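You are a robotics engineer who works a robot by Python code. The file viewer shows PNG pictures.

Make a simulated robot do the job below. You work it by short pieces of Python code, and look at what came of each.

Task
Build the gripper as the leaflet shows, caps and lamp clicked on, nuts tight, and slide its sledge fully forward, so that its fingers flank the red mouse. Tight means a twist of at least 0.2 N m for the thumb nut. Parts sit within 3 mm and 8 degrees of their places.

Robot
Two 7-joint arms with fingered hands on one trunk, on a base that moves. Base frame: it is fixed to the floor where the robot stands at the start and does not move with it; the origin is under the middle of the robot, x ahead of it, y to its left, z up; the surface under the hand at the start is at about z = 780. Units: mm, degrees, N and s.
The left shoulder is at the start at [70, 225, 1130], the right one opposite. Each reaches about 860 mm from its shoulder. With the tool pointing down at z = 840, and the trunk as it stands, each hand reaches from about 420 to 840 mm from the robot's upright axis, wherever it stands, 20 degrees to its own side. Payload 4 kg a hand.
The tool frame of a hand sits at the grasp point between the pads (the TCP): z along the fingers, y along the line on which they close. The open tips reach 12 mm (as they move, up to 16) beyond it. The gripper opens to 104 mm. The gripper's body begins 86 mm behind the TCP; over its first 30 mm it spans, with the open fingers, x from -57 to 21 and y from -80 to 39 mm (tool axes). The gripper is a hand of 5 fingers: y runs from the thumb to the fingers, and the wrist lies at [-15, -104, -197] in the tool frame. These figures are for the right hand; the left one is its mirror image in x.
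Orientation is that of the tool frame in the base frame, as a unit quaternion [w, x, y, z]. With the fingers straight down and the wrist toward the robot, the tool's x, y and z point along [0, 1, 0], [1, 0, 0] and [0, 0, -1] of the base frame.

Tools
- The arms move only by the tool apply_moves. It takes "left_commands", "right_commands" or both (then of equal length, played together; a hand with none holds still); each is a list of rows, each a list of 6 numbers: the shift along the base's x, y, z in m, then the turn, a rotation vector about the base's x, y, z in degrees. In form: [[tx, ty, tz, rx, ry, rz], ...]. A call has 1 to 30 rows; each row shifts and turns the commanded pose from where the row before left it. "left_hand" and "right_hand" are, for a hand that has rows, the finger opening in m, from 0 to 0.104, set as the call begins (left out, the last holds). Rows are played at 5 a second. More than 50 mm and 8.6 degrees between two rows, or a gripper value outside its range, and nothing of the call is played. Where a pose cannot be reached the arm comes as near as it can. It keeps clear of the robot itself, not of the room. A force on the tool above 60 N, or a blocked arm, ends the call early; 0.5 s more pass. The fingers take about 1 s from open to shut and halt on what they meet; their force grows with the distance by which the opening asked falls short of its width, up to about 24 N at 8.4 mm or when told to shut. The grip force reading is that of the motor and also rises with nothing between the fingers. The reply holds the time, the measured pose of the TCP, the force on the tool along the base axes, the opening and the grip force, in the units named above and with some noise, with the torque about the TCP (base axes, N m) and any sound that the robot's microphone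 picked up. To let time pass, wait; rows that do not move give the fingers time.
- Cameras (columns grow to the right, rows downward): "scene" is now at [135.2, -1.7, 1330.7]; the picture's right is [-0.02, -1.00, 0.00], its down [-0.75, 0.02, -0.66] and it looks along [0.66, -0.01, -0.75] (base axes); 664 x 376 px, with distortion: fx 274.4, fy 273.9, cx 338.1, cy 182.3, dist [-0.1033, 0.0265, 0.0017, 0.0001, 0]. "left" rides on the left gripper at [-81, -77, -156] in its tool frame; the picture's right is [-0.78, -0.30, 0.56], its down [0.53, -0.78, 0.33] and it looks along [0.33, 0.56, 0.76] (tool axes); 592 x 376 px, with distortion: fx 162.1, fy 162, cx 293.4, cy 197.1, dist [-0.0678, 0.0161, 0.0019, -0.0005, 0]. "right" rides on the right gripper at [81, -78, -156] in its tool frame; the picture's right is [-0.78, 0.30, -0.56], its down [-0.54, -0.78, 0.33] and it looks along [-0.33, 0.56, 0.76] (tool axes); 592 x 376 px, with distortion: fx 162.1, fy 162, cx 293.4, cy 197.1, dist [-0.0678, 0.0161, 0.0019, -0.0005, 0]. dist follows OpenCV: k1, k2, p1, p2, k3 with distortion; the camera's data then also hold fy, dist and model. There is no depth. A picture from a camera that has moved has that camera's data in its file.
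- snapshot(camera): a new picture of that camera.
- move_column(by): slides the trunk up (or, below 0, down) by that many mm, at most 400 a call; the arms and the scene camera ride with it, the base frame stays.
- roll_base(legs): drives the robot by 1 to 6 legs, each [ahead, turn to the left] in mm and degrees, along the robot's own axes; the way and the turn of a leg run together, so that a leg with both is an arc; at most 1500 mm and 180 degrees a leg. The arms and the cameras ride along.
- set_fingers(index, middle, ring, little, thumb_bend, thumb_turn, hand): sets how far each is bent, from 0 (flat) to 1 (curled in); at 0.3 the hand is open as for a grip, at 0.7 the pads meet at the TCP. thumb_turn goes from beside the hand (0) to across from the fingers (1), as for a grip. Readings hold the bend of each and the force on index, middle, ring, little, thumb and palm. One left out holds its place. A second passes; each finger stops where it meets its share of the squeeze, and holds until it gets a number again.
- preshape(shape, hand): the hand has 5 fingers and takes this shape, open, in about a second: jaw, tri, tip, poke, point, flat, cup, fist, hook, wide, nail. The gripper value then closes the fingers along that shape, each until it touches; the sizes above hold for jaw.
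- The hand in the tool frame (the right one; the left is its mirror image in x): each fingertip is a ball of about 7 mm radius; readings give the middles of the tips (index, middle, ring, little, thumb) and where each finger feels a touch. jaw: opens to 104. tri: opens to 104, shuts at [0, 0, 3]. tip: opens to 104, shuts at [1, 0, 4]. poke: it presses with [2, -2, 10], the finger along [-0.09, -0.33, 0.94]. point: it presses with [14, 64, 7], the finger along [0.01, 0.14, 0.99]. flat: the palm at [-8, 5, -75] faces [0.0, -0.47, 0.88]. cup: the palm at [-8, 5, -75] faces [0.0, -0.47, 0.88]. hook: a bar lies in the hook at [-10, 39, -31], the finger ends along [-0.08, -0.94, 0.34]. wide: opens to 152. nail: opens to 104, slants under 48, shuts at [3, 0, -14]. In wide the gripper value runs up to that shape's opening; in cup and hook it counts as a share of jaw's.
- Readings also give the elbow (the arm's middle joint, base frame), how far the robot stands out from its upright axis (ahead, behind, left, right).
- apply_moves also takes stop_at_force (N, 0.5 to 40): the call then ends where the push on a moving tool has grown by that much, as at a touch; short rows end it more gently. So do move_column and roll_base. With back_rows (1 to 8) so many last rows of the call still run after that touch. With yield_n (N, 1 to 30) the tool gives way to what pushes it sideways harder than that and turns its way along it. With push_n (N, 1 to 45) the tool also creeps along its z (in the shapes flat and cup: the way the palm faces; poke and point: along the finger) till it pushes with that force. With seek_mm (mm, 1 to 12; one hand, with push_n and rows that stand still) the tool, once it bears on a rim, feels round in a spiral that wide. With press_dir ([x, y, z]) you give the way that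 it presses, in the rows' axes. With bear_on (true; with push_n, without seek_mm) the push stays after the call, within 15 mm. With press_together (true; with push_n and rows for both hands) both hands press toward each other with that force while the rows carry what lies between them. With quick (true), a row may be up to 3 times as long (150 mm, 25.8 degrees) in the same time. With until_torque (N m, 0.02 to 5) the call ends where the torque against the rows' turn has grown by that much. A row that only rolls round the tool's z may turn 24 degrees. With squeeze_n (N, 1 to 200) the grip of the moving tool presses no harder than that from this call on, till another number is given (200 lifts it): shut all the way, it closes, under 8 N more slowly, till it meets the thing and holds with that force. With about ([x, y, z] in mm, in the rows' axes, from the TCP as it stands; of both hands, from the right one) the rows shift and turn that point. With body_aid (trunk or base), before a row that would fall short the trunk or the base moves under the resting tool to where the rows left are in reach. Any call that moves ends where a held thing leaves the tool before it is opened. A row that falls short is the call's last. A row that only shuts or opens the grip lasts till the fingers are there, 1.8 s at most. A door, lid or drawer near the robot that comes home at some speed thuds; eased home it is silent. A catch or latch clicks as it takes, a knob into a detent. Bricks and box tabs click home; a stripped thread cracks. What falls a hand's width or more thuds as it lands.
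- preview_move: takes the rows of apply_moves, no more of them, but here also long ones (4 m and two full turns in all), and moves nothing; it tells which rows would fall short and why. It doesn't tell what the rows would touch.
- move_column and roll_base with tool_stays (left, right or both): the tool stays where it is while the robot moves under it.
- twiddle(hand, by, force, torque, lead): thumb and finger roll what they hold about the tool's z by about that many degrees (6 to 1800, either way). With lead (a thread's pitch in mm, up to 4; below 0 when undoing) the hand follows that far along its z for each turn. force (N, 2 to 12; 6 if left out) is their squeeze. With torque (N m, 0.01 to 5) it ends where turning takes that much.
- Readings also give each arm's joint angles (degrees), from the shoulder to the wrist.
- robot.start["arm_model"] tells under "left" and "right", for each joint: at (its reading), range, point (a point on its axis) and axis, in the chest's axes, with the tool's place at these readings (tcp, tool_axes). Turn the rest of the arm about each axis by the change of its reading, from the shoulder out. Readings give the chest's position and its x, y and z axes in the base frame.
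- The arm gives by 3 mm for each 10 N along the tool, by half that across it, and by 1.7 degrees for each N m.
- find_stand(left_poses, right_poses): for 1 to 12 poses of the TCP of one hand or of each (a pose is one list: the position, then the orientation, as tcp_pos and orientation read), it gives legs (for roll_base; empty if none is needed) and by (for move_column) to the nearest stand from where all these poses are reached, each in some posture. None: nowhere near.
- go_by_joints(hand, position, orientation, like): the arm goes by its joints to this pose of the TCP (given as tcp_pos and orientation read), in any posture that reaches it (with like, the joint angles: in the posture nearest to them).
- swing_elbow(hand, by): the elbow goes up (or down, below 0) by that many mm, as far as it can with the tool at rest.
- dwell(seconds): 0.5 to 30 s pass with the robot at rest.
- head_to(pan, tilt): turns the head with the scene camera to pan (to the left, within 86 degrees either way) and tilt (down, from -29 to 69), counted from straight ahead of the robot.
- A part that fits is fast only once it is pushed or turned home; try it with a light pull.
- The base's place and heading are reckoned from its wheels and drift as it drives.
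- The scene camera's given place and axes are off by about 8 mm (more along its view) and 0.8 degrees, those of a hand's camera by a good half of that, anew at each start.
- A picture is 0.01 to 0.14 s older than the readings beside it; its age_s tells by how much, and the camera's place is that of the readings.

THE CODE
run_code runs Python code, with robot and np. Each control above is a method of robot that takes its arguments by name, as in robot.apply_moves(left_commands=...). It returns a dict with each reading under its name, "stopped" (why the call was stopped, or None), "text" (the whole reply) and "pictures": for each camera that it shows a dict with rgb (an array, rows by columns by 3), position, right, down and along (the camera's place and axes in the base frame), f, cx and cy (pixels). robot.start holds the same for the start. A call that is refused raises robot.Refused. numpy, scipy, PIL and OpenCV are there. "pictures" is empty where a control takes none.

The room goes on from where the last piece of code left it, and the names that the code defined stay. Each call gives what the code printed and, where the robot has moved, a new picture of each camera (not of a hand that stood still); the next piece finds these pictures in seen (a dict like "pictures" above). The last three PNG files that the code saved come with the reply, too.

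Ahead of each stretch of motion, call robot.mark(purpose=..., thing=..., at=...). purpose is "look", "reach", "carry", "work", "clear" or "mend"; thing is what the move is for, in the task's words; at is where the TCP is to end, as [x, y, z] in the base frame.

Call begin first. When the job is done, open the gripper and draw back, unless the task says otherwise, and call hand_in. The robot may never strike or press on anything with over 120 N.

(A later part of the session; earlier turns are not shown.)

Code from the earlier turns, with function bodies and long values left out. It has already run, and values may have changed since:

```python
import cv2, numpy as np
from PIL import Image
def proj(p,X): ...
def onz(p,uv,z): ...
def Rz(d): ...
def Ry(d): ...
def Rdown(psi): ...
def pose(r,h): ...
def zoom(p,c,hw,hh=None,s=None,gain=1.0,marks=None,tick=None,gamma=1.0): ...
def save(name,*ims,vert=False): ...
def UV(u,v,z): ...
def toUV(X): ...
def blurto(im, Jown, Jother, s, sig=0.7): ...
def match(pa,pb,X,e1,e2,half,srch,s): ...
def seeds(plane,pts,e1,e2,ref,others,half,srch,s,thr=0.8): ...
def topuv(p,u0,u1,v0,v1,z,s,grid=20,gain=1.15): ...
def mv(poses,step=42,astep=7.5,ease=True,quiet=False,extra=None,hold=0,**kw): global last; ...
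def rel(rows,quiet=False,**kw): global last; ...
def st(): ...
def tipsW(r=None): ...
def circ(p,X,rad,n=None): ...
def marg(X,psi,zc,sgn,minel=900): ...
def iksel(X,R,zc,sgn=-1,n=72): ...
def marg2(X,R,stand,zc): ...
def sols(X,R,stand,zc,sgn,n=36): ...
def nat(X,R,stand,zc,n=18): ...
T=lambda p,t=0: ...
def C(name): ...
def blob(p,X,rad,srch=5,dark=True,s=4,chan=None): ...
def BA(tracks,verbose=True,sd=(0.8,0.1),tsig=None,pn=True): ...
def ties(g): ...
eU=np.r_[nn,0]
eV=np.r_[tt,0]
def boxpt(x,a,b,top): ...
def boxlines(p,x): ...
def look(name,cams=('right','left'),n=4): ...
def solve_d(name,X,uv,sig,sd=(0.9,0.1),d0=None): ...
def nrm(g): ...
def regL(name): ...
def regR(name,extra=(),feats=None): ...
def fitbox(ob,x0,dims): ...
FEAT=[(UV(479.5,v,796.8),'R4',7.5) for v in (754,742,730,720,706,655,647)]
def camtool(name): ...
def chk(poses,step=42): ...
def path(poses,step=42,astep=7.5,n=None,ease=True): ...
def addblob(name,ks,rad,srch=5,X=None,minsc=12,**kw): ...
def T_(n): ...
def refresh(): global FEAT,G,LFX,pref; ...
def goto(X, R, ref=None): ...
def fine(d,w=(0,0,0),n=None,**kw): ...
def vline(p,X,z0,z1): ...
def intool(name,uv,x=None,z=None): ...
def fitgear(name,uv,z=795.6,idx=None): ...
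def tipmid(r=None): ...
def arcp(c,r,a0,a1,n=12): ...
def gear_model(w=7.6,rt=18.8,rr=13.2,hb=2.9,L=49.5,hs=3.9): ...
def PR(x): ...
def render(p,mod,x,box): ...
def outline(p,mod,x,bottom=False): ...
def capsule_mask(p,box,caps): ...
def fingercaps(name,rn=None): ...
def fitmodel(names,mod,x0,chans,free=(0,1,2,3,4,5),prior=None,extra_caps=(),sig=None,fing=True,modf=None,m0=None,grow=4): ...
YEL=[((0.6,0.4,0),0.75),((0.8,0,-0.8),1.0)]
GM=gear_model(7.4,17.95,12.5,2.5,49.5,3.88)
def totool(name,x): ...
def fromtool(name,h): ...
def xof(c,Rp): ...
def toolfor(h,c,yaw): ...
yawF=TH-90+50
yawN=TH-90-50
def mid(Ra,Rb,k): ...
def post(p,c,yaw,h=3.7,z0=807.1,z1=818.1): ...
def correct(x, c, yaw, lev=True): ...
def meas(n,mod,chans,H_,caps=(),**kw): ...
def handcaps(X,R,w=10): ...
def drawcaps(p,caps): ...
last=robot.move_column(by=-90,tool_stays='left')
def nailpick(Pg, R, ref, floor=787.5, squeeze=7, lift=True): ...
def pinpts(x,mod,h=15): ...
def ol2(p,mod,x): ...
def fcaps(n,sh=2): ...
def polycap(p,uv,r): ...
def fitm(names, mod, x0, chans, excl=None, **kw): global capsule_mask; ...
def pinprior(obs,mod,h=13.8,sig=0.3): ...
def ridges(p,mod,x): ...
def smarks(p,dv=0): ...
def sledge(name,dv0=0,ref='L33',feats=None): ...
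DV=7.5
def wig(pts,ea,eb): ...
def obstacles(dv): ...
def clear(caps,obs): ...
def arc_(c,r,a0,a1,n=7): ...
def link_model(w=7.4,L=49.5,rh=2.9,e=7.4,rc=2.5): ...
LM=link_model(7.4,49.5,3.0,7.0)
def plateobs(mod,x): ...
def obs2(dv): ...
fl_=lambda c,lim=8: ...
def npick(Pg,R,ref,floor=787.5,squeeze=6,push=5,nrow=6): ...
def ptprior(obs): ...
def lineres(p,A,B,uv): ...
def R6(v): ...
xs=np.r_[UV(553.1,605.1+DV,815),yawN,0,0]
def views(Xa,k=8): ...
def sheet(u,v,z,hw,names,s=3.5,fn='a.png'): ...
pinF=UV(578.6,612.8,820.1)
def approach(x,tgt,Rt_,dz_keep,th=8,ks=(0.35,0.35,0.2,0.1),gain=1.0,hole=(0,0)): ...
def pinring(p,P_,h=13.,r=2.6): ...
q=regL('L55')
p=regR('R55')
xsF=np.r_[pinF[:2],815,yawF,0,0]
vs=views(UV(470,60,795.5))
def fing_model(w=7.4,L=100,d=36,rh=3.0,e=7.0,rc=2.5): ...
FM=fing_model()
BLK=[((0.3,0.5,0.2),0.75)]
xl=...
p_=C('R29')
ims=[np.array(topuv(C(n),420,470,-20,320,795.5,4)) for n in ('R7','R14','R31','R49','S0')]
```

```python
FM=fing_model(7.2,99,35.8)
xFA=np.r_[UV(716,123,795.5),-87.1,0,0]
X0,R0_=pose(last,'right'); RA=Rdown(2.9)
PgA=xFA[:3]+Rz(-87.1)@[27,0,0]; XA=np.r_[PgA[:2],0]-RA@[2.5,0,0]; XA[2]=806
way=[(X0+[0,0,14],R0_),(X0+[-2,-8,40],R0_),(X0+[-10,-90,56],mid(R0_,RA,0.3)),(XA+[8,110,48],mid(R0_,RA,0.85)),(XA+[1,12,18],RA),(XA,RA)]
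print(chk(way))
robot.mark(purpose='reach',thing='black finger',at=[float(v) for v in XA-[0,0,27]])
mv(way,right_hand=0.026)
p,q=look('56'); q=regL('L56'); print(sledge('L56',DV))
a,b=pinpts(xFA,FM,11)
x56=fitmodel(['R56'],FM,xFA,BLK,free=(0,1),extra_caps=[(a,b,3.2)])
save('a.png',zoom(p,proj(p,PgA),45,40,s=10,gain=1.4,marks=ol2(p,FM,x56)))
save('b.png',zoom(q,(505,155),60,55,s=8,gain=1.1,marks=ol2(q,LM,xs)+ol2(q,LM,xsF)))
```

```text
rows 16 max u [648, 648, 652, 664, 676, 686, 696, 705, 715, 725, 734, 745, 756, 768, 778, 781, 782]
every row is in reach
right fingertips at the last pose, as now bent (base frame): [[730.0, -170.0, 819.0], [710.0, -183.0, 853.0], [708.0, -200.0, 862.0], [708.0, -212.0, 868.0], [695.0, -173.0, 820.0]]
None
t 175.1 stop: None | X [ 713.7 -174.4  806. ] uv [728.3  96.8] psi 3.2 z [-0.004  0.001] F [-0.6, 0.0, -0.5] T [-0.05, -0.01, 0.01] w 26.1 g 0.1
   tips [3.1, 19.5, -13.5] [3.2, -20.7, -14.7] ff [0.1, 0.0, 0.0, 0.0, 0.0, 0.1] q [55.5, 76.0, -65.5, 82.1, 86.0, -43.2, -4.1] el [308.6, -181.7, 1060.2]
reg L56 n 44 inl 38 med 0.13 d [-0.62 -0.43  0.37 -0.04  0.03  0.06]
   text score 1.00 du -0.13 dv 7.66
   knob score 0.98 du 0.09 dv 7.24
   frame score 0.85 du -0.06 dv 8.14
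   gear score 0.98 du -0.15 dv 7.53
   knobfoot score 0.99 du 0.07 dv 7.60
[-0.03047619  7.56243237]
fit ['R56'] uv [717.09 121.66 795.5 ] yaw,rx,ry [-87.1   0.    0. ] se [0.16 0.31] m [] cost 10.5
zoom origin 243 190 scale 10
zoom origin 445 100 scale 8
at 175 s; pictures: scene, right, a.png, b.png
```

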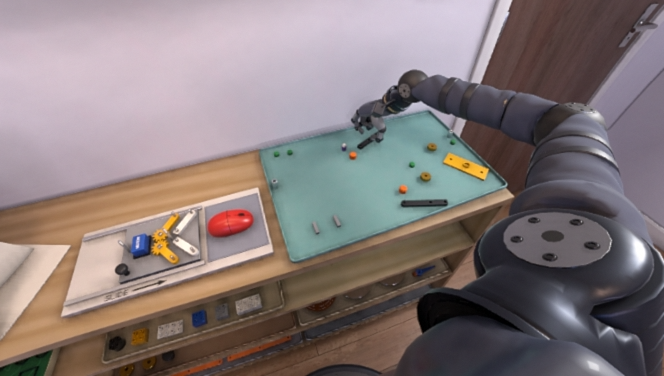

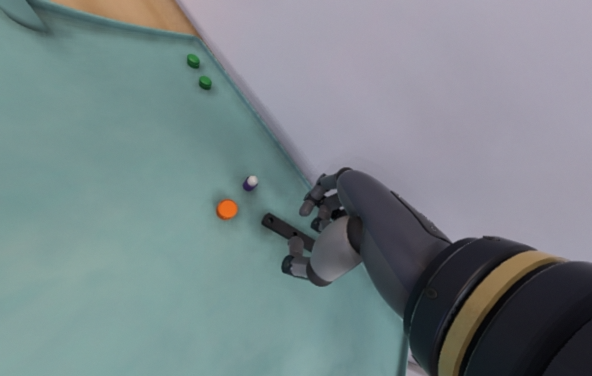

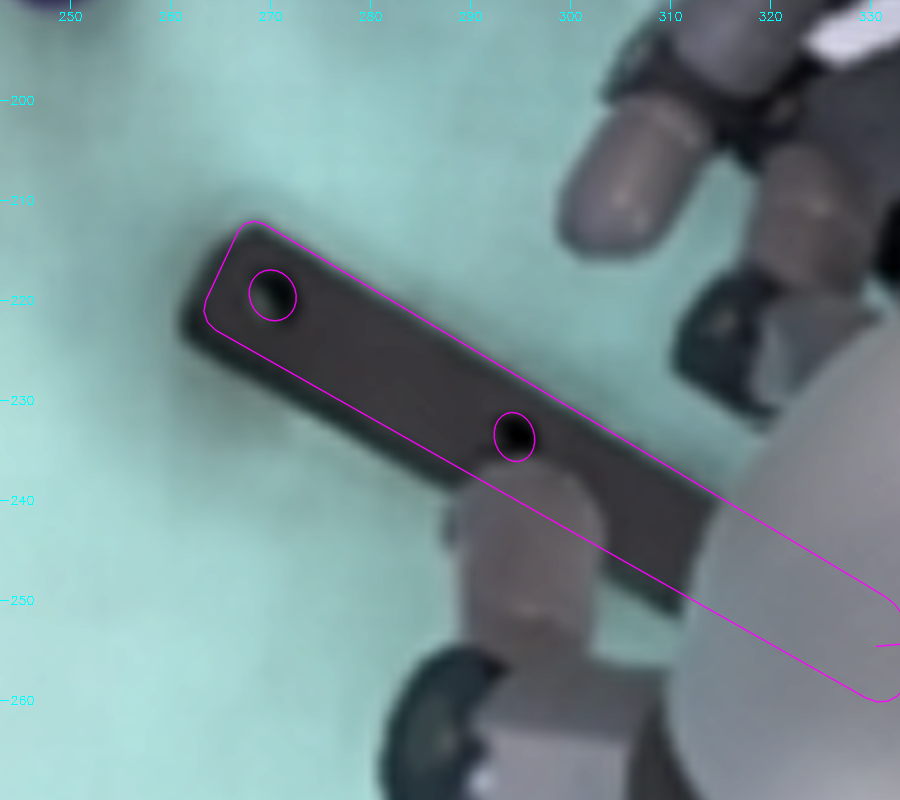

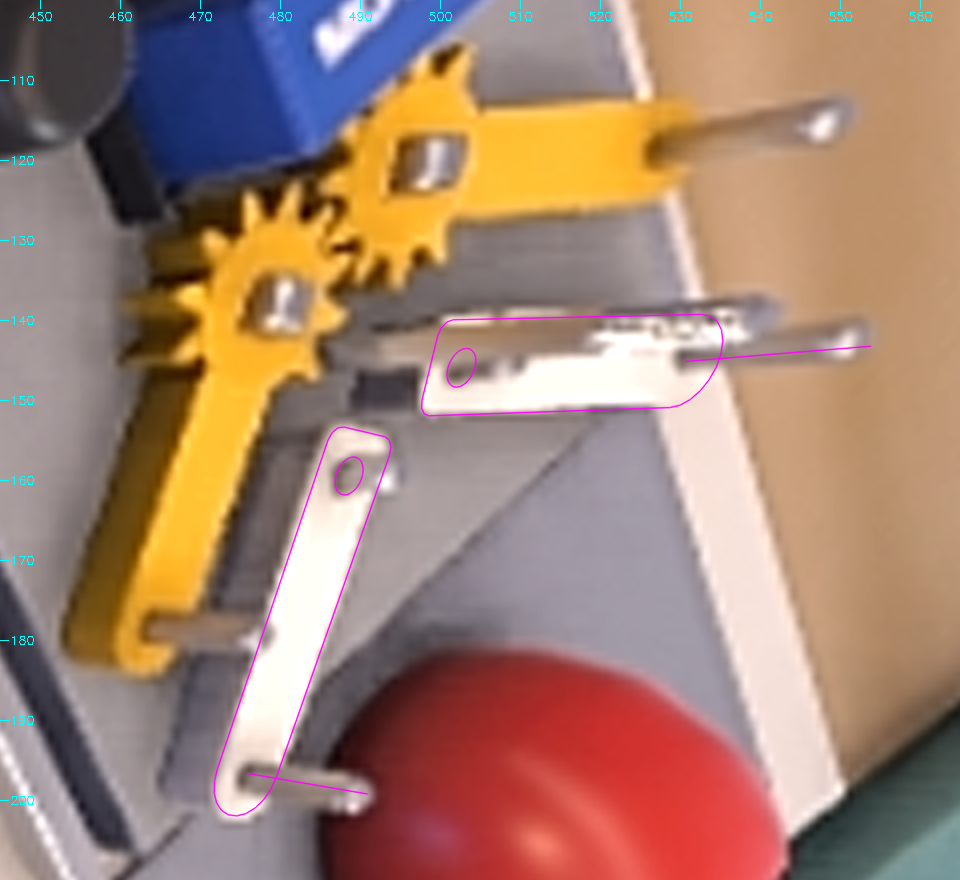

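```python
PgA=x56[:3]+Rz(-87.1)@[28,0,0]
ok=npick(PgA,RA,'R56')
if ok:
    robot.mark(purpose='carry',thing='black finger',at=[float(v) for v in UV(618,588,808)])
    rel([[0,0,4,0,0,0],[0,0,6,0,0,0],[0,0,8,0,0,0],[0,0,6,0,0,0]])
p,s_=look('57',('right','scene'))
Xc_,Rc_=camtool('R57'); x0=np.r_[Xc_+Rc_@[3+28,-1,-16],-87.1,0,0]
save('a.png',zoom(p,(295,226),36,28,s=13,gain=1.6,marks=ol2(p,FM,x0)))
save('b.png',zoom(s_,proj(s_,x0[:3]+Rz(-87)@[45,0,0]),26,20,s=16,gain=1.2,marks=ol2(s_,FM,x0)))
```

```text
move [  0.5  -3.2 -26.5] [-0.2 -0.2 -0.4]
t 177.4 stop: stopped in row 7 (right hand): the force on the tool changed by as much as was asked; the commanded pose now lies on the row's line, as far along as the tool got | X [ 714.6 -177.4  777.8] uv [730.2  94.3] psi 2.8 z [ 0.004 -0.004] F [-0.2, 0.5, 1.5] T [0.04, -0.01, -0.01] w 25.7 g 0.0
   tips [2.6, 19.2, -13.4] [3.2, -20.7, -14.7] ff [1.5, 0.0, 0.1, 0.0, 0.1, 0.1] q [52.7, 74.6, -66.1, 80.1, 85.4, -39.2, -4.4] el [310.3, -178.0, 1051.0]
   >> right_touch: [[5.9, 15.5, -6.9], -, -, -, -]
   >> stopped in row 7 (right hand): the force on the tool changed by as much as was asked; the commanded pose now lies on the row's line, as far along as the tool got
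   tips z [791.3 792.4]
t 180.2 stop: None | X [ 715.2 -177.2  777.2] uv [730.7  94.7] psi 2.7 z [ 0.007 -0.004] F [-1.4, -0.9, 5.0] T [0.01, -0.06, 0.0] w 11.1 g 5.7
   tips [4.5, 11.3, -14.4] [3.3, -13.6, -15.2] ff [11.2, 0.1, 0.0, 0.0, 8.6, 0.1] q [52.5, 74.6, -66.1, 79.9, 85.5, -38.8, -4.5] el [310.3, -178.0, 1051.0]
   >> right_touch: [[2.7, 9.9, -10.0], -, -, -, [1.6, -8.3, -13.0]]
t 181.4 stop: None | X [ 715.4 -177.6  798.2] uv [731.   94.4] psi 2.7 z [ 0.003 -0.003] F [0.4, 0.8, 0.1] T [0.05, 0.04, -0.02] w 10.6 g 6.1
   tips [4.5, 11.3, -14.4] [3.3, -13.6, -15.2] ff [6.1, 0.0, 0.0, 0.1, 6.0, 0.0] q [54.2, 75.7, -64.9, 81.6, 85.1, -42.0, -3.6] el [306.6, -180.0, 1058.2]
   >> right_touch: [[2.8, 7.1, -13.2], -, -, -, [2.3, -7.7, -13.3]]
zoom origin 259 198 scale 13
zoom origin 345 113 scale 16
at 181 s; pictures: scene, right, a.png, b.png
```

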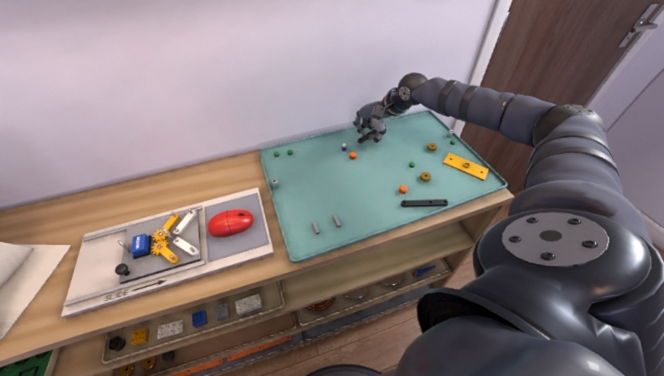

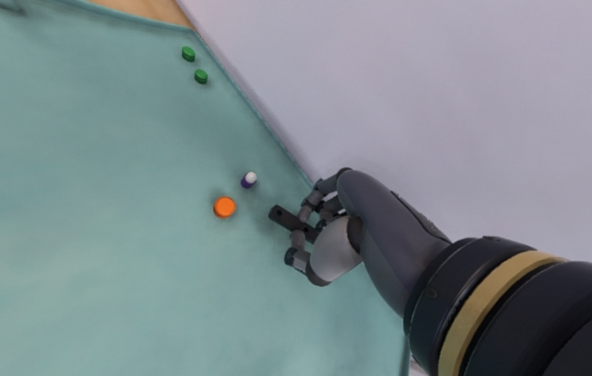

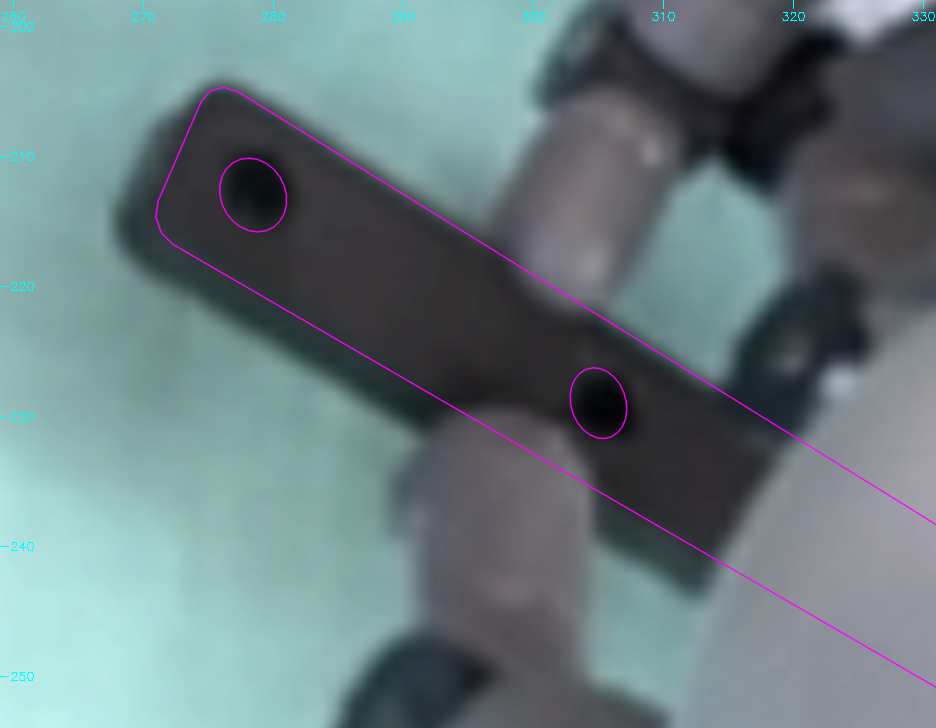

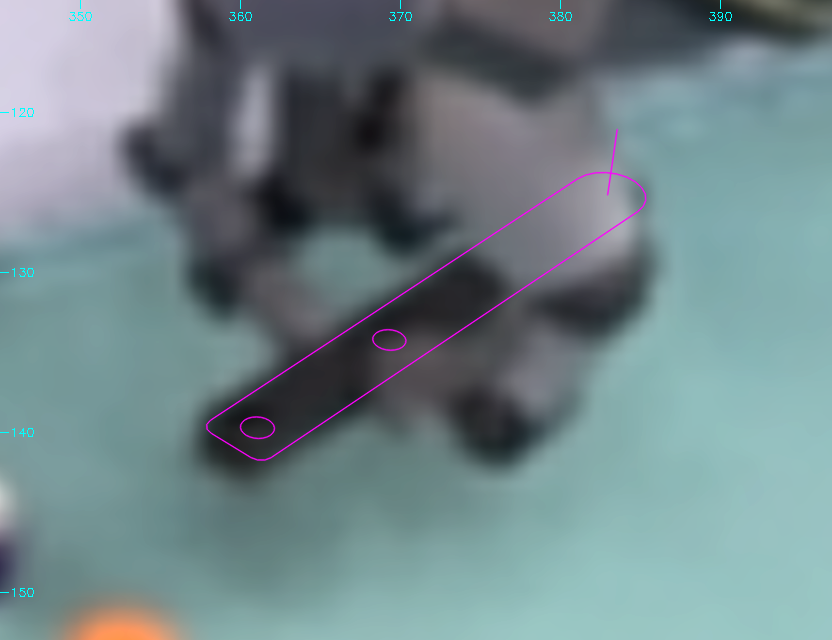

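```python
q=C('L56')
gFc=UV(582.1,641+7.6,815); gNc=UV(550.1,640.9+7.6,815); lFc=UV(578.6,612.8,815); lNc=UV(552.9,612.8,815)
def armfit(names,mod,c,yaw,ch,caps=()):
    x0=np.r_[c,yaw,0,0]; a,b=pinpts(x0,mod,15)
    return fitmodel(names,mod,x0,ch,free=(0,1,3),fing=False,extra_caps=[(a,b,3.2),(c,c+[0,0,4],3.2),(UV(566.3,627,807),UV(566.3,627,848),3.5)]+list(caps),prior=lambda x:(x[:2]-c[:2])/0.3)
W1=[((0.4,0.4,0.2),0.75)]
xgF=armfit(['L56'],GM,gFc,yawF,YEL); xlF=armfit(['L56'],LM,lFc,yawF,W1)
xgN=armfit(['L56','R51','R55'],GM,gNc,yawN,YEL); xlN=armfit(['L56','R51','R55'],LM,lNc,yawN,W1)
PIN={k:pinpts(x,GM,14)[1] for k,x in dict(gF=xgF,lF=xlF,gN=xgN,lN=xlN).items()}
for k in PIN: print(k,np.round(toUV(PIN[k]),2))
for s in 'FN': d=PIN['l'+s]-PIN['g'+s]; print(s,np.linalg.norm(d),np.degrees(np.arctan2(d[1],d[0])))
mk=lambda p_:sum([pinring(p_,PIN[k],14) for k in PIN],[])
save('a.png',zoom(q,(538,130),22,22,s=20,gain=1.0,marks=mk(q)),zoom(q,(477,188),22,22,s=20,gain=1.0,marks=mk(q)))
ims=[]
for n,k in (('R38','gF'),('R43','gF'),('R51','gN'),('R51','lN'),('R55','gN'),('R55','lN')):
    p_=C(n); ims.append(zoom(p_,proj(p_,PIN[k]-[0,0,7]),11,11,s=20,gain=1.1,marks=mk(p_)))
Image.fromarray(np.vstack([np.hstack(ims[:3]),np.hstack(ims[3:6])])).save('b.png')
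```

```text
fit ['L56'] uv [581.64 649.37 815.  ] yaw,rx,ry [-58.8   0.    0. ] se [0.07 0.1  0.17] m [] cost 525.7
fit ['L56'] uv [578.8  613.12 815.  ] yaw,rx,ry [-61.4   0.    0. ] se [0.17 0.24 0.37] m [] cost 64.2
fit ['L56', 'R51', 'R55'] uv [549.77 648.75 815.  ] yaw,rx,ry [-164.4    0.     0. ] se [0.05 0.04 0.08] m [] cost 863.2
fit ['L56', 'R51', 'R55'] uv [552.63 612.88 815.  ] yaw,rx,ry [-159.4    0.     0. ] se [0.1  0.09 0.19] m [] cost 270.9
gF [620.91 619.23 829.  ]
lF [616.67 581.23 829.  ]
gN [510.21 619.   829.  ]
lN [515.78 579.83 829.  ]
F 38.23435994059903 -117.67444648049566
N 39.56022475052152 -103.20832394145873
zoom origin 516 108 scale 20
zoom origin 455 166 scale 20
zoom origin 316 299 scale 20
zoom origin 335 282 scale 20
zoom origin 210 224 scale 20
zoom origin 226 266 scale 20
zoom origin 217 218 scale 20
zoom origin 234 267 scale 20
at 181 s; pictures: a.png, b.png
```

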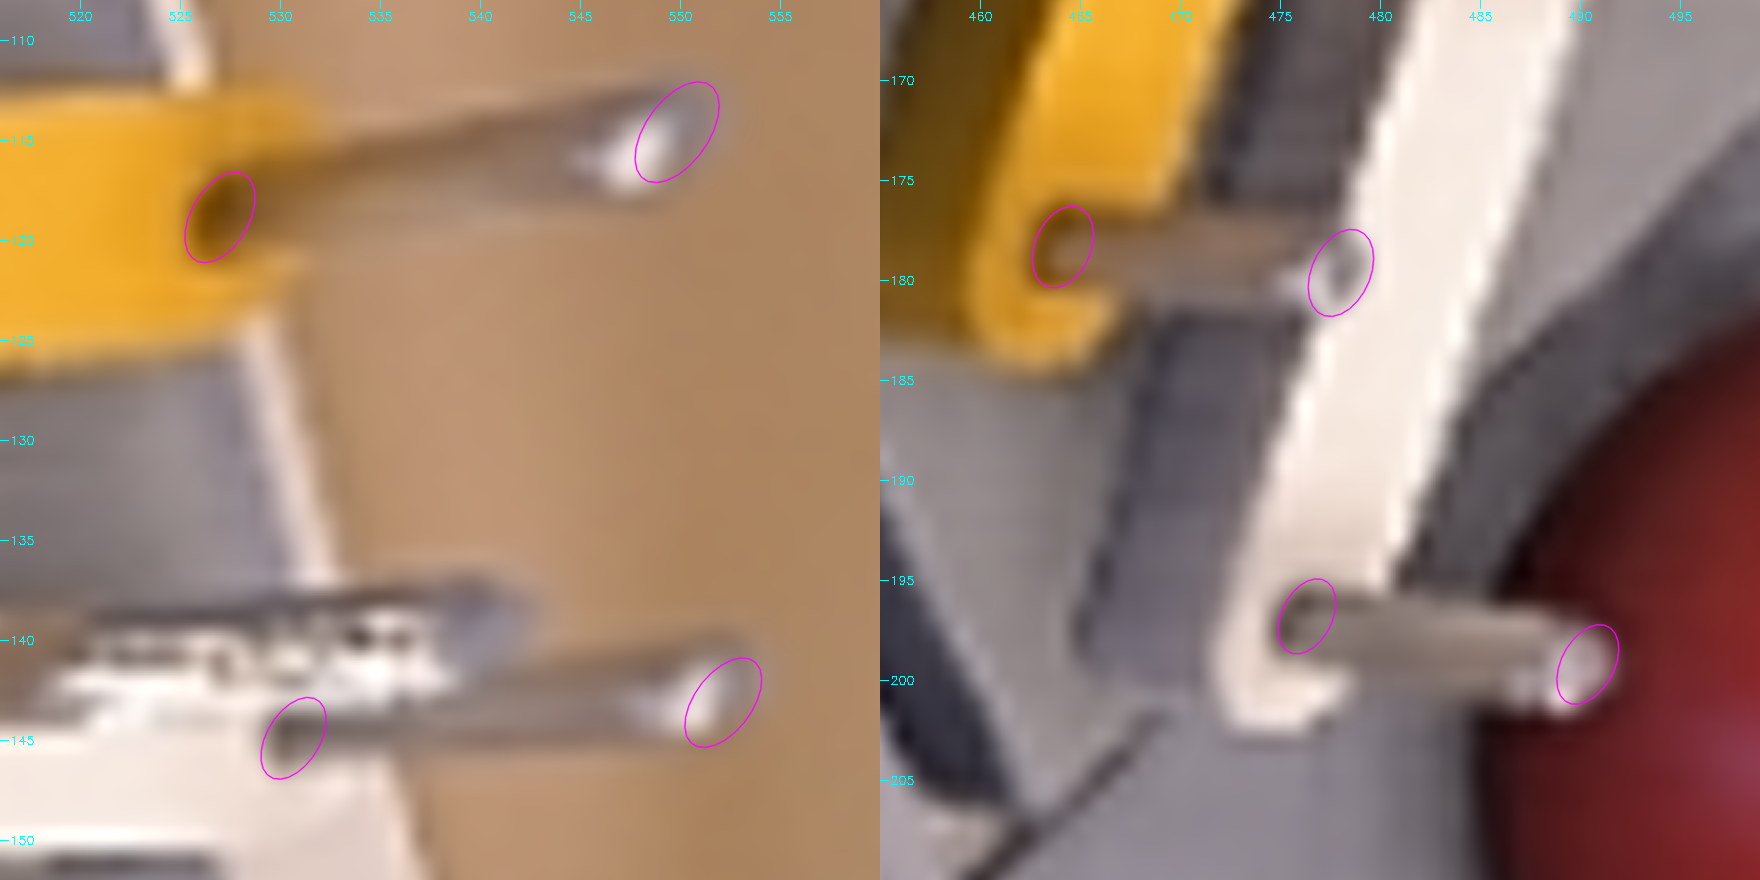

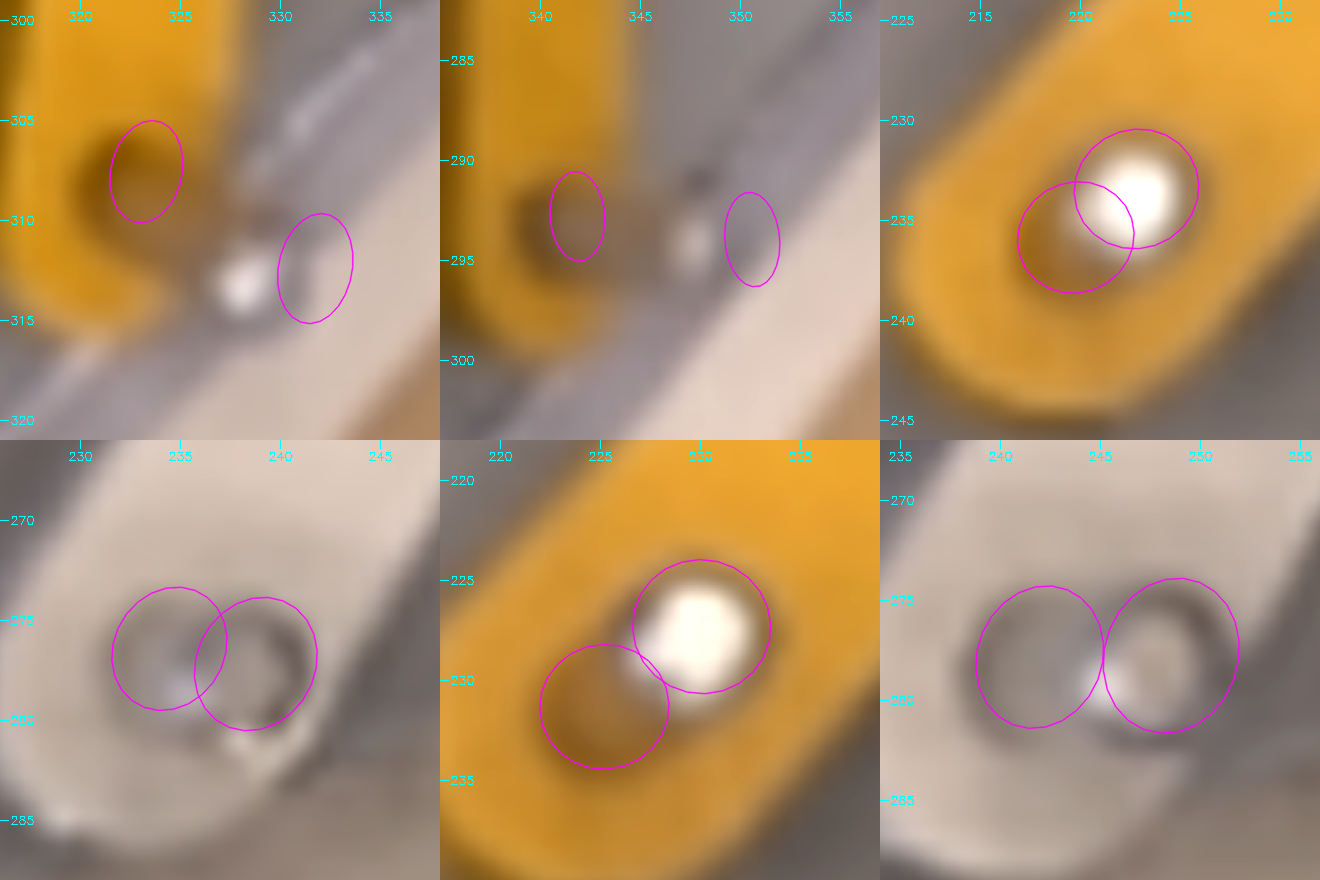

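```python
def finalpose(g,lc,side,d=35.8,L=49.5):
    best=None
    for a in np.arange(-12,12,0.02):
        y=(yawF if side=='F' else yawN)+a; P_=lc+Rz(y)@[L,0,0]; e=abs(np.linalg.norm((P_-g)[:2])-d)
        if best is None or e<best[0]: best=(e,y,P_)
    P_=best[2].copy(); P_[2]=g[2]; v=P_-g; return P_,np.degrees(np.arctan2(v[1],v[0])),best[1]
PIN['lF']=UV(616.9,581.7,829)
lF2_,yfF,_=finalpose(PIN['gF'],lFc,'F'); print(toUV(lF2_),yfF,_)
X0,R0_=pose(last,'right'); Rn=Rdown(yfF+90)
hin=np.array([31-35.8,-1,-16.])
Xn=PIN['lF']+[0,0,8+12]-Rn@hin
way=[(X0+[1,10,28],R0_),(X0+[14,110,62],mid(R0_,Rn,0.25)),(Xn+[-16,-130,34],mid(R0_,Rn,0.9)),(Xn+[-2,-18,20],Rn),(Xn+[0,-1,7],Rn),(Xn,Rn)]
print(Xn,chk(way,34))
mv(way,step=34)
p,q=look('58'); q=regL('L58'); p=regR('R58'); print(sledge('L58',DV))
Xc_,Rc_=camtool('R58'); x0=np.r_[Xc_+Rc_@[31,-1,-16],yfF,0,0]
mk=lambda p_:sum([pinring(p_,PIN[k],14,2.75) for k in PIN],[])
save('a.png',zoom(p,(285,226),36,28,s=13,gain=1.7,gamma=0.8,marks=outline(p,FM,x0)+mk(p)))
save('b.png',zoom(q,(548,150),44,60,s=8,gain=1.3,gamma=0.8,marks=outline(q,FM,x0)+mk(q)))
```

```text
[618.50367679 583.50927488 829.        ] -115.15519206268758 -57.58000000000033
rows 18 max u [785, 784, 778, 769, 759, 750, 742, 734, 728, 721, 715, 709, 702, 694, 686, 677, 669, 667, 666]
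every row is in reach
right fingertips at the last pose, as now bent (base frame): [[800.0, 320.0, 848.0], [782.0, 315.0, 893.0], [773.0, 301.0, 899.0], [767.0, 290.0, 905.0], [776.0, 330.0, 849.0]]
[789.00906223 321.79479829 833.        ] None
t 185.3 stop: None | X [786.3 322.2 832.4] uv [615.5 585.8] psi -25.5 z [-0.002  0.003] F [0.2, -0.3, -0.4] T [0.0, 0.01, -0.01] w 10.2 g 6.0
   tips [4.6, 11.3, -14.4] [2.1, -13.5, -14.6] ff [5.4, 0.0, 0.0, 0.0, 5.3, 0.0] q [68.8, 10.7, -75.7, 86.1, 31.1, -97.6, 86.9] el [550.1, 76.5, 994.2]
   >> right_touch: [[3.2, 7.3, -11.9], -, -, -, [1.9, -8.2, -13.7]]
reg L58 n 42 inl 35 med 0.11 d [-0.6  -0.42  0.37 -0.04  0.02  0.07]
   text score 0.99 du -0.11 dv 7.69
   knob score 0.92 du -0.01 dv 6.97
   frame score 0.92 du 0.05 dv 7.88
   gear score 0.96 du -0.26 dv 7.62
   knobfoot score 0.98 du 0.23 dv 7.41
[-0.01261763  7.61728445]
zoom origin 249 198 scale 13
zoom origin 504 90 scale 8
at 185 s; pictures: scene, right, a.png, b.png
```

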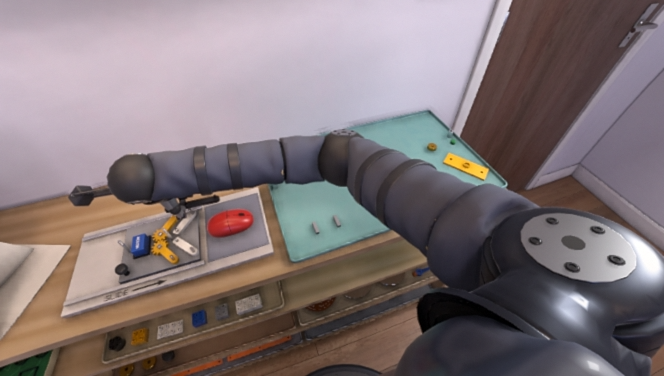

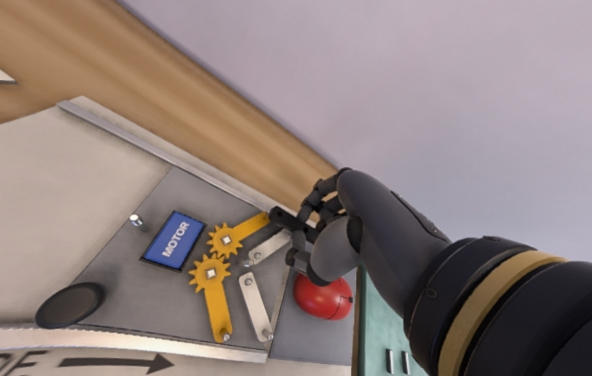

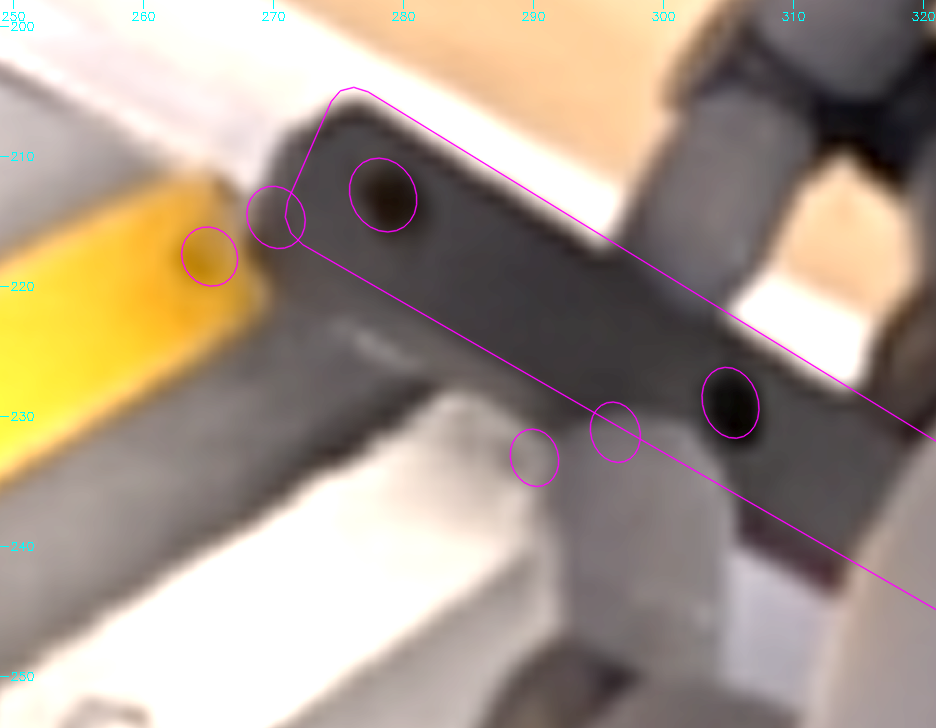

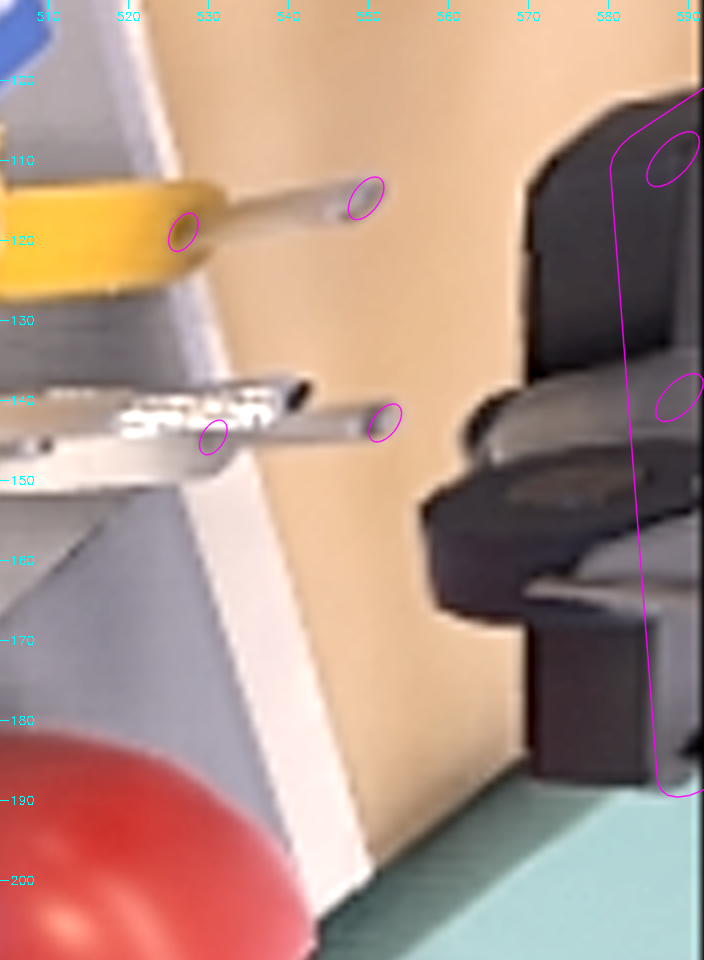

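```python
SFEAT=[(UV(558,689,829),6.5),(UV(574,689,829),6.5),(UV(550.1,648.5,815),15),(UV(582,648.8,815),15),(UV(552.7,612.8,815),9),(UV(513,620,815),10),(UV(517,581,815),10)]
def regS(name,dv=7.55,refs=('R51','R55'),feats=None,thr=0.8,static=True,extra=()):
    X=[];uv=[];sg=[]; pb=C(name); sh=eV*(dv-7.55)
    for Xf,half in (feats or SFEAT):
        for ref in refs:
            pa=dict(C(ref)); pa['position']=np.array(pa['position'])+sh
            try: m=match(pa,pb,Xf+sh,eU,eV,half,4,2)
            except Exception: m=None
            if m and m[0]>thr: X.append(Xf+sh); uv.append(proj(pb,m[1])); sg.append(0.4)
    if static:
        for Xf,ref,half in FEAT:
            try: m=match(C(ref),pb,Xf,eU,eV,half,5,2)
            except Exception: m=None
            if m and m[0]>0.85: X.append(Xf); uv.append(proj(pb,m[1])); sg.append(0.3)
    for Xe,ue in extra: X.append(Xe); uv.append(ue); sg.append(0.35)
    if X: er=solve_d(name,X,uv,sg); print('   err',np.round(er,2))
    return C(name)
p=regS('R58')
h1=blob(p,onz(p,(278.8,213.4),849),2.9,srch=2); h2=blob(p,onz(p,(305.1,229.2),849),2.9,srch=2); u1,u2=proj(p,h1[0]),proj(p,h2[0]); print(u1,u2)
exR=[[(290,234),(294,230),(299,229),(304,233),(306,240),(306,270),(284,270)],[(309,262),(313,241),(319,233),(314,229),(311,226),(304,223),(298,219),(295,216),(296,205),(345,205),(345,262)],[(262,211),(270,211),(270,222),(262,222)]]
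exL=[[(555,133),(595,130),(595,169),(555,169)]]
pr=ptprior([('R58',(0,0,0),u1,0.25),('R58',(35.8,0,0),u2,0.25)])
x58=fitm(['R58','L58'],FM,x0,BLK,excl={'L58':exL,'R58':exR},fing=False,prior=pr)
print(totool('R58',x58))
save('a.png',zoom(p,(285,226),36,28,s=13,gain=1.7,gamma=0.8,marks=outline(p,FM,x58,True)+mk(p)))
save('b.png',zoom(q,(560,150),32,60,s=8,gain=1.3,gamma=0.8,marks=outline(q,FM,x58,True)+mk(q)))
save('c.png',zoom(p,(245,290),50,55,s=8,gain=1.1,marks=mk(p)+outline(p,LM,xlF)+outline(p,LM,xlN)+outline(p,GM,xgF)+outline(p,GM,xgN)))
```

```text
reg R58 n 11 inl 11 med 0.18 d [ 0.21 -0.61  0.87 -0.04 -0.01  0.06]
   err [0.26 0.23 0.18 0.09 0.03 0.09 0.45 0.13 0.42 0.46 0.05]
[286.3888017  192.47740488] [305.34063205 229.8584117 ]
fit ['R58', 'L58'] uv [643.98 610.12 843.81] yaw,rx,ry [-154.6   -9.9   -0.8] se [0.25 0.36 0.22 0.71 0.94 0.38] m [] cost 1293.3
(array([ 25.8190298 ,  24.39765554, -11.94623236]), array([[-0.76976224, -0.61938409,  0.1543679 ],
       [-0.63520033,  0.76717208, -0.08926106],
       [-0.06313986, -0.16676434, -0.98397308]]))
zoom origin 249 198 scale 13
zoom origin 528 90 scale 8
zoom origin 195 235 scale 8
at 185 s; pictures: a.png, b.png, c.png
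```

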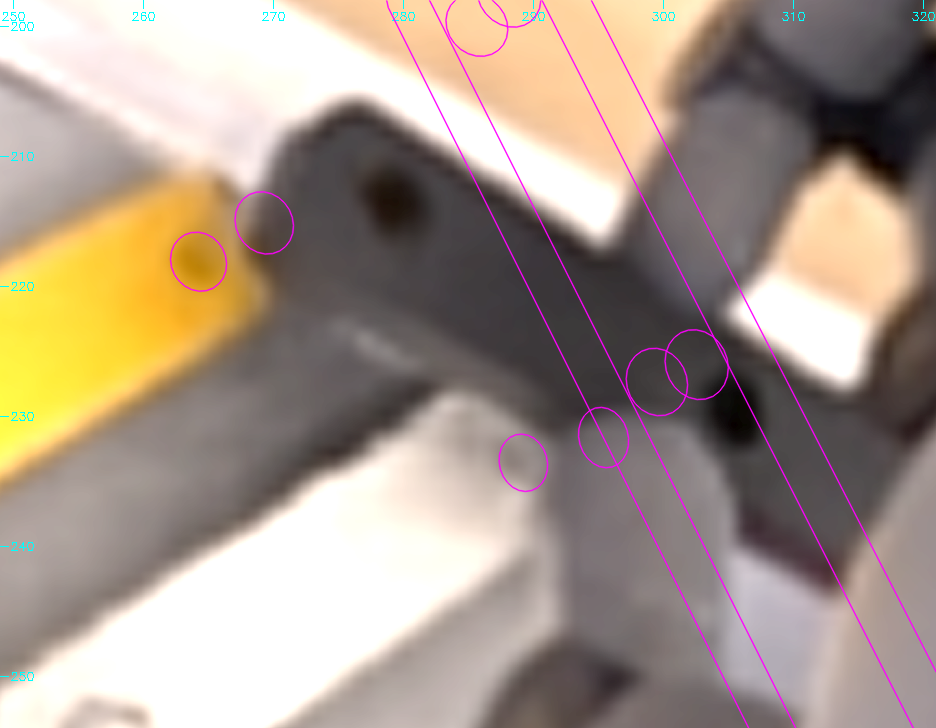

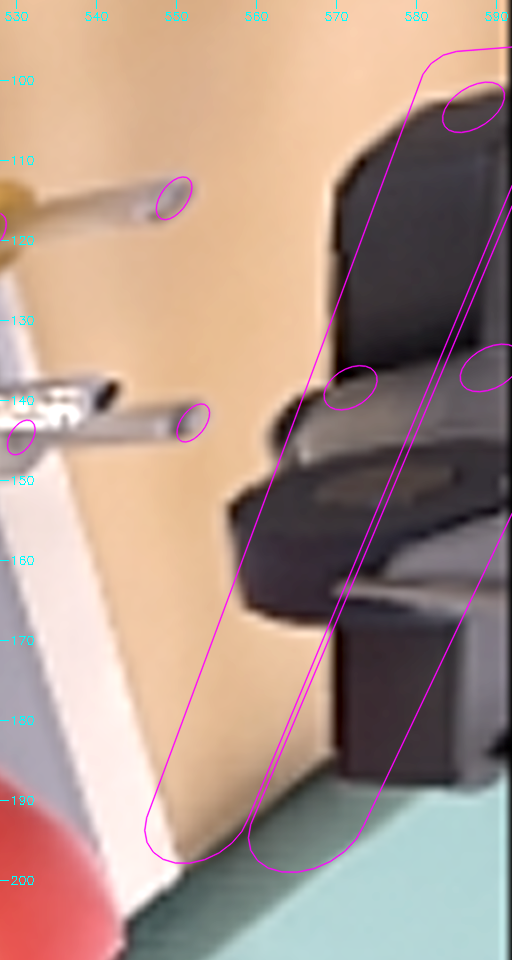

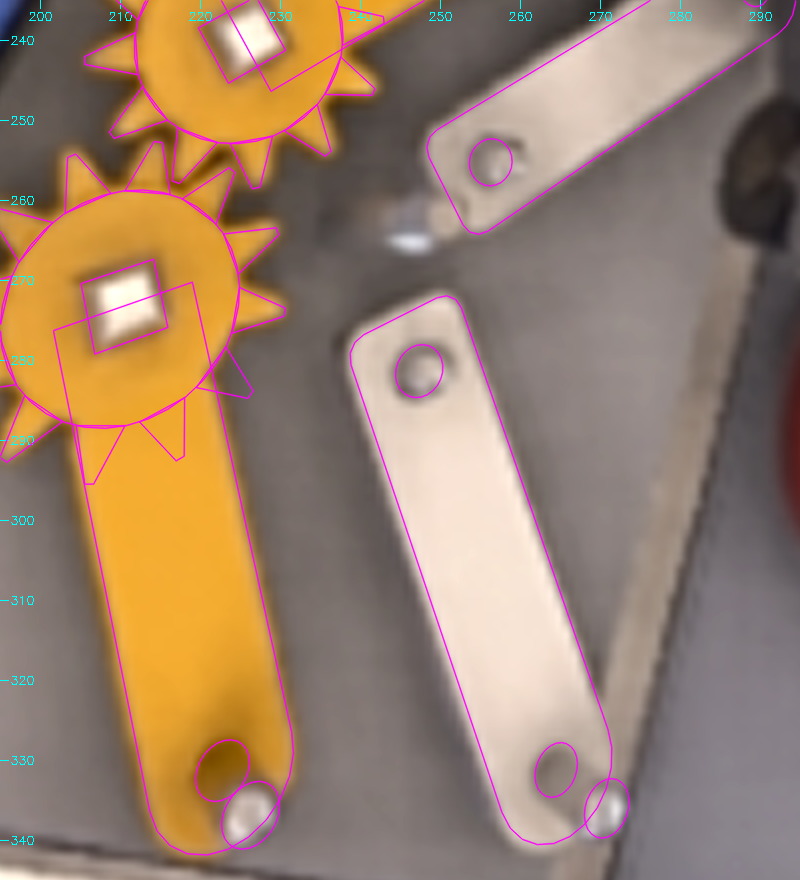

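```python
def cent(p,uv,r=3.8,dark=True,ch=(0.3,0.5,0.2)):
    g=p['rgb'].astype(np.float32)@np.array(ch,np.float32); c=np.array(uv,float)
    i,j=np.meshgrid(np.arange(-r,r+.01,.25),np.arange(-r,r+.01,.25)); rr=np.hypot(i,j)
    for _ in range(6):
        v=cv2.remap(g,(c[0]+i).astype(np.float32),(c[1]+j).astype(np.float32),cv2.INTER_CUBIC); v=-v if dark else v
        bg=np.median(v[(rr>r-.8)&(rr<=r)]); pk=v[rr<2].max(); w=np.clip((v-bg)/(pk-bg)-0.25,0,0.4)*(rr<r-.3)
        c=c+[(w*i).sum()/w.sum(),(w*j).sum()/w.sum()]
    return c
u1,u2=cent(p,(278.8,213.4)),cent(p,(305.1,229.2)); print(u1,u2)
pr=ptprior([('R58',(0,0,0),u1,0.25),('R58',(35.8,0,0),u2,0.25)])
x58=fitm(['R58','L58'],FM,x0+[0,0,0.5,0,0,0],BLK,excl={'L58':exL,'R58':exR},fing=False,prior=pr)
print(totool('R58',x58))
save('a.png',zoom(p,(285,226),36,28,s=13,gain=1.7,gamma=0.8,marks=outline(p,FM,x58,True)+mk(p)))
save('b.png',zoom(q,(560,150),32,60,s=8,gain=1.3,gamma=0.8,marks=outline(q,FM,x58,True)+mk(q)))
```

```text
[279.41305262 213.51186733] [305.41320385 229.43805931]
fit ['R58', 'L58'] uv [616.99 617.4  850.89] yaw,rx,ry [-113.4    4.7    2.1] se [0.14 0.17 0.15 0.27 0.29 0.53] m [] cost 577.5
(array([ 31.20963289,  -3.05747568, -18.93052331]), array([[-0.99789412,  0.03593102, -0.05400261],
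       [ 0.03237557,  0.99733836,  0.06533015],
       [ 0.05620625,  0.0634442 , -0.99640137]]))
zoom origin 249 198 scale 13
zoom origin 528 90 scale 8
at 185 s; pictures: a.png, b.png
```

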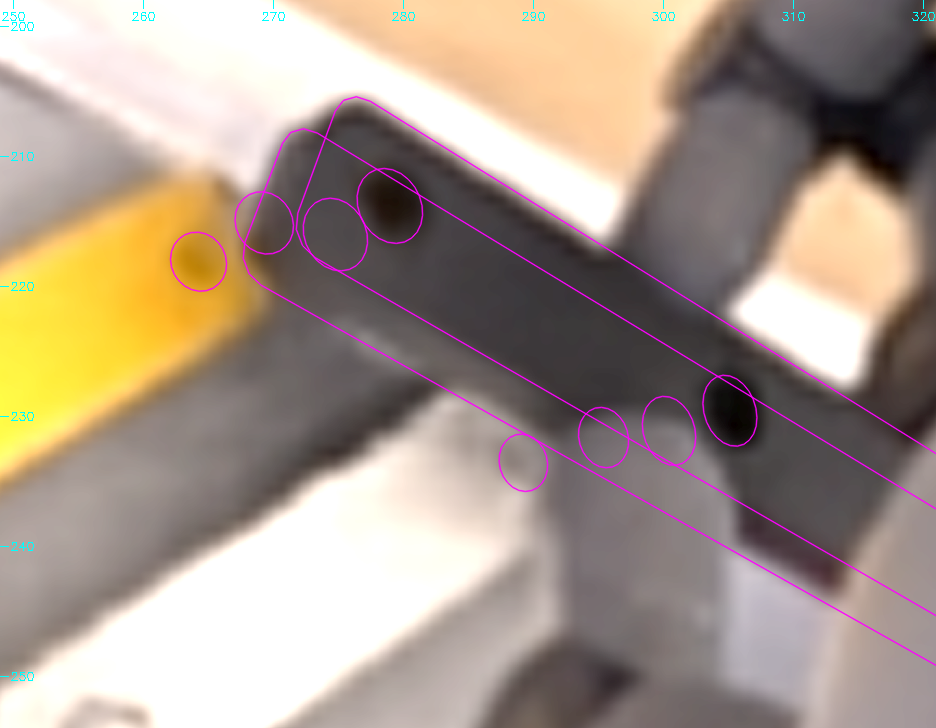

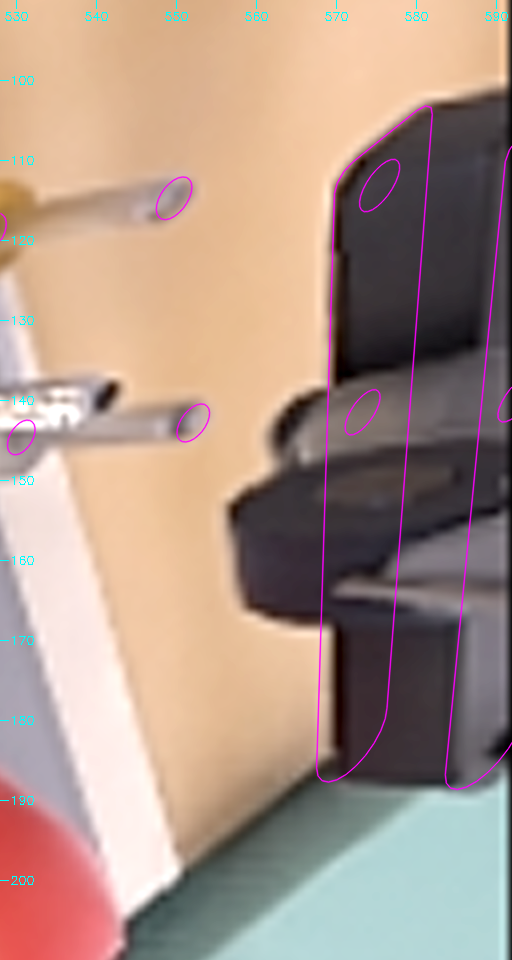

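```python
H=totool('R58',x58)
approach(x58,PIN['lF'],Rz(yfF)@Ry(2),4,gain=0.9,hole=(35.8,0))
p,q=look('59'); q=regL('L59'); p=regS('R59')
x0=fromtool('R59',H)
u1,u2=cent(p,proj(p,x0[:3])),cent(p,proj(p,x0[:3]+PR(x0)@[35.8,0,0])); print(u1,u2)
save('a.png',zoom(p,(285,226),36,28,s=13,gain=1.7,gamma=0.8,marks=outline(p,FM,x0,True)+mk(p)))
save('b.png',zoom(q,(560,150),32,60,s=8,gain=1.5,gamma=0.8,marks=outline(q,FM,x0,True)+mk(q)),zoom(q,(560,150),32,60,s=8,gain=1.5,gamma=0.8))
```

```text
d [ 1.34 -1.   -7.73] w [-2.9 -2.8 -1.8]
t 186.5 stop: None | X [788.5 320.8 826.4] uv [618.1 585.3] psi -27.3 z [ 0.049 -0.05 ] F [0.3, 1.2, -0.9] T [-0.03, -0.02, 0.02] w 10.2 g 5.8
   tips [4.6, 11.3, -14.4] [2.1, -13.5, -14.6] ff [5.4, 0.1, 0.0, 0.1, 5.4, 0.0] q [68.4, 9.5, -78.2, 85.9, 26.9, -99.4, 89.6] el [549.7, 82.8, 991.6]
   >> right_touch: [[2.7, 7.1, -12.0], -, -, -, [2.3, -8.2, -13.8]]
reg L59 n 43 inl 39 med 0.09 d [-0.68 -0.4   0.36 -0.04  0.02  0.08]
reg R59 n 11 inl 11 med 0.27 d [ 0.14  0.07 -0.78  0.01 -0.02  0.06]
   err [0.28 0.22 0.11 0.05 0.16 0.21 0.45 0.31 0.27 0.34 0.27]
[279.21263796 213.65330575] [305.41325895 229.27738311]
zoom origin 249 198 scale 13
zoom origin 528 90 scale 8
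zoom origin 528 90 scale 8
at 187 s; pictures: scene, right, a.png, b.png
```

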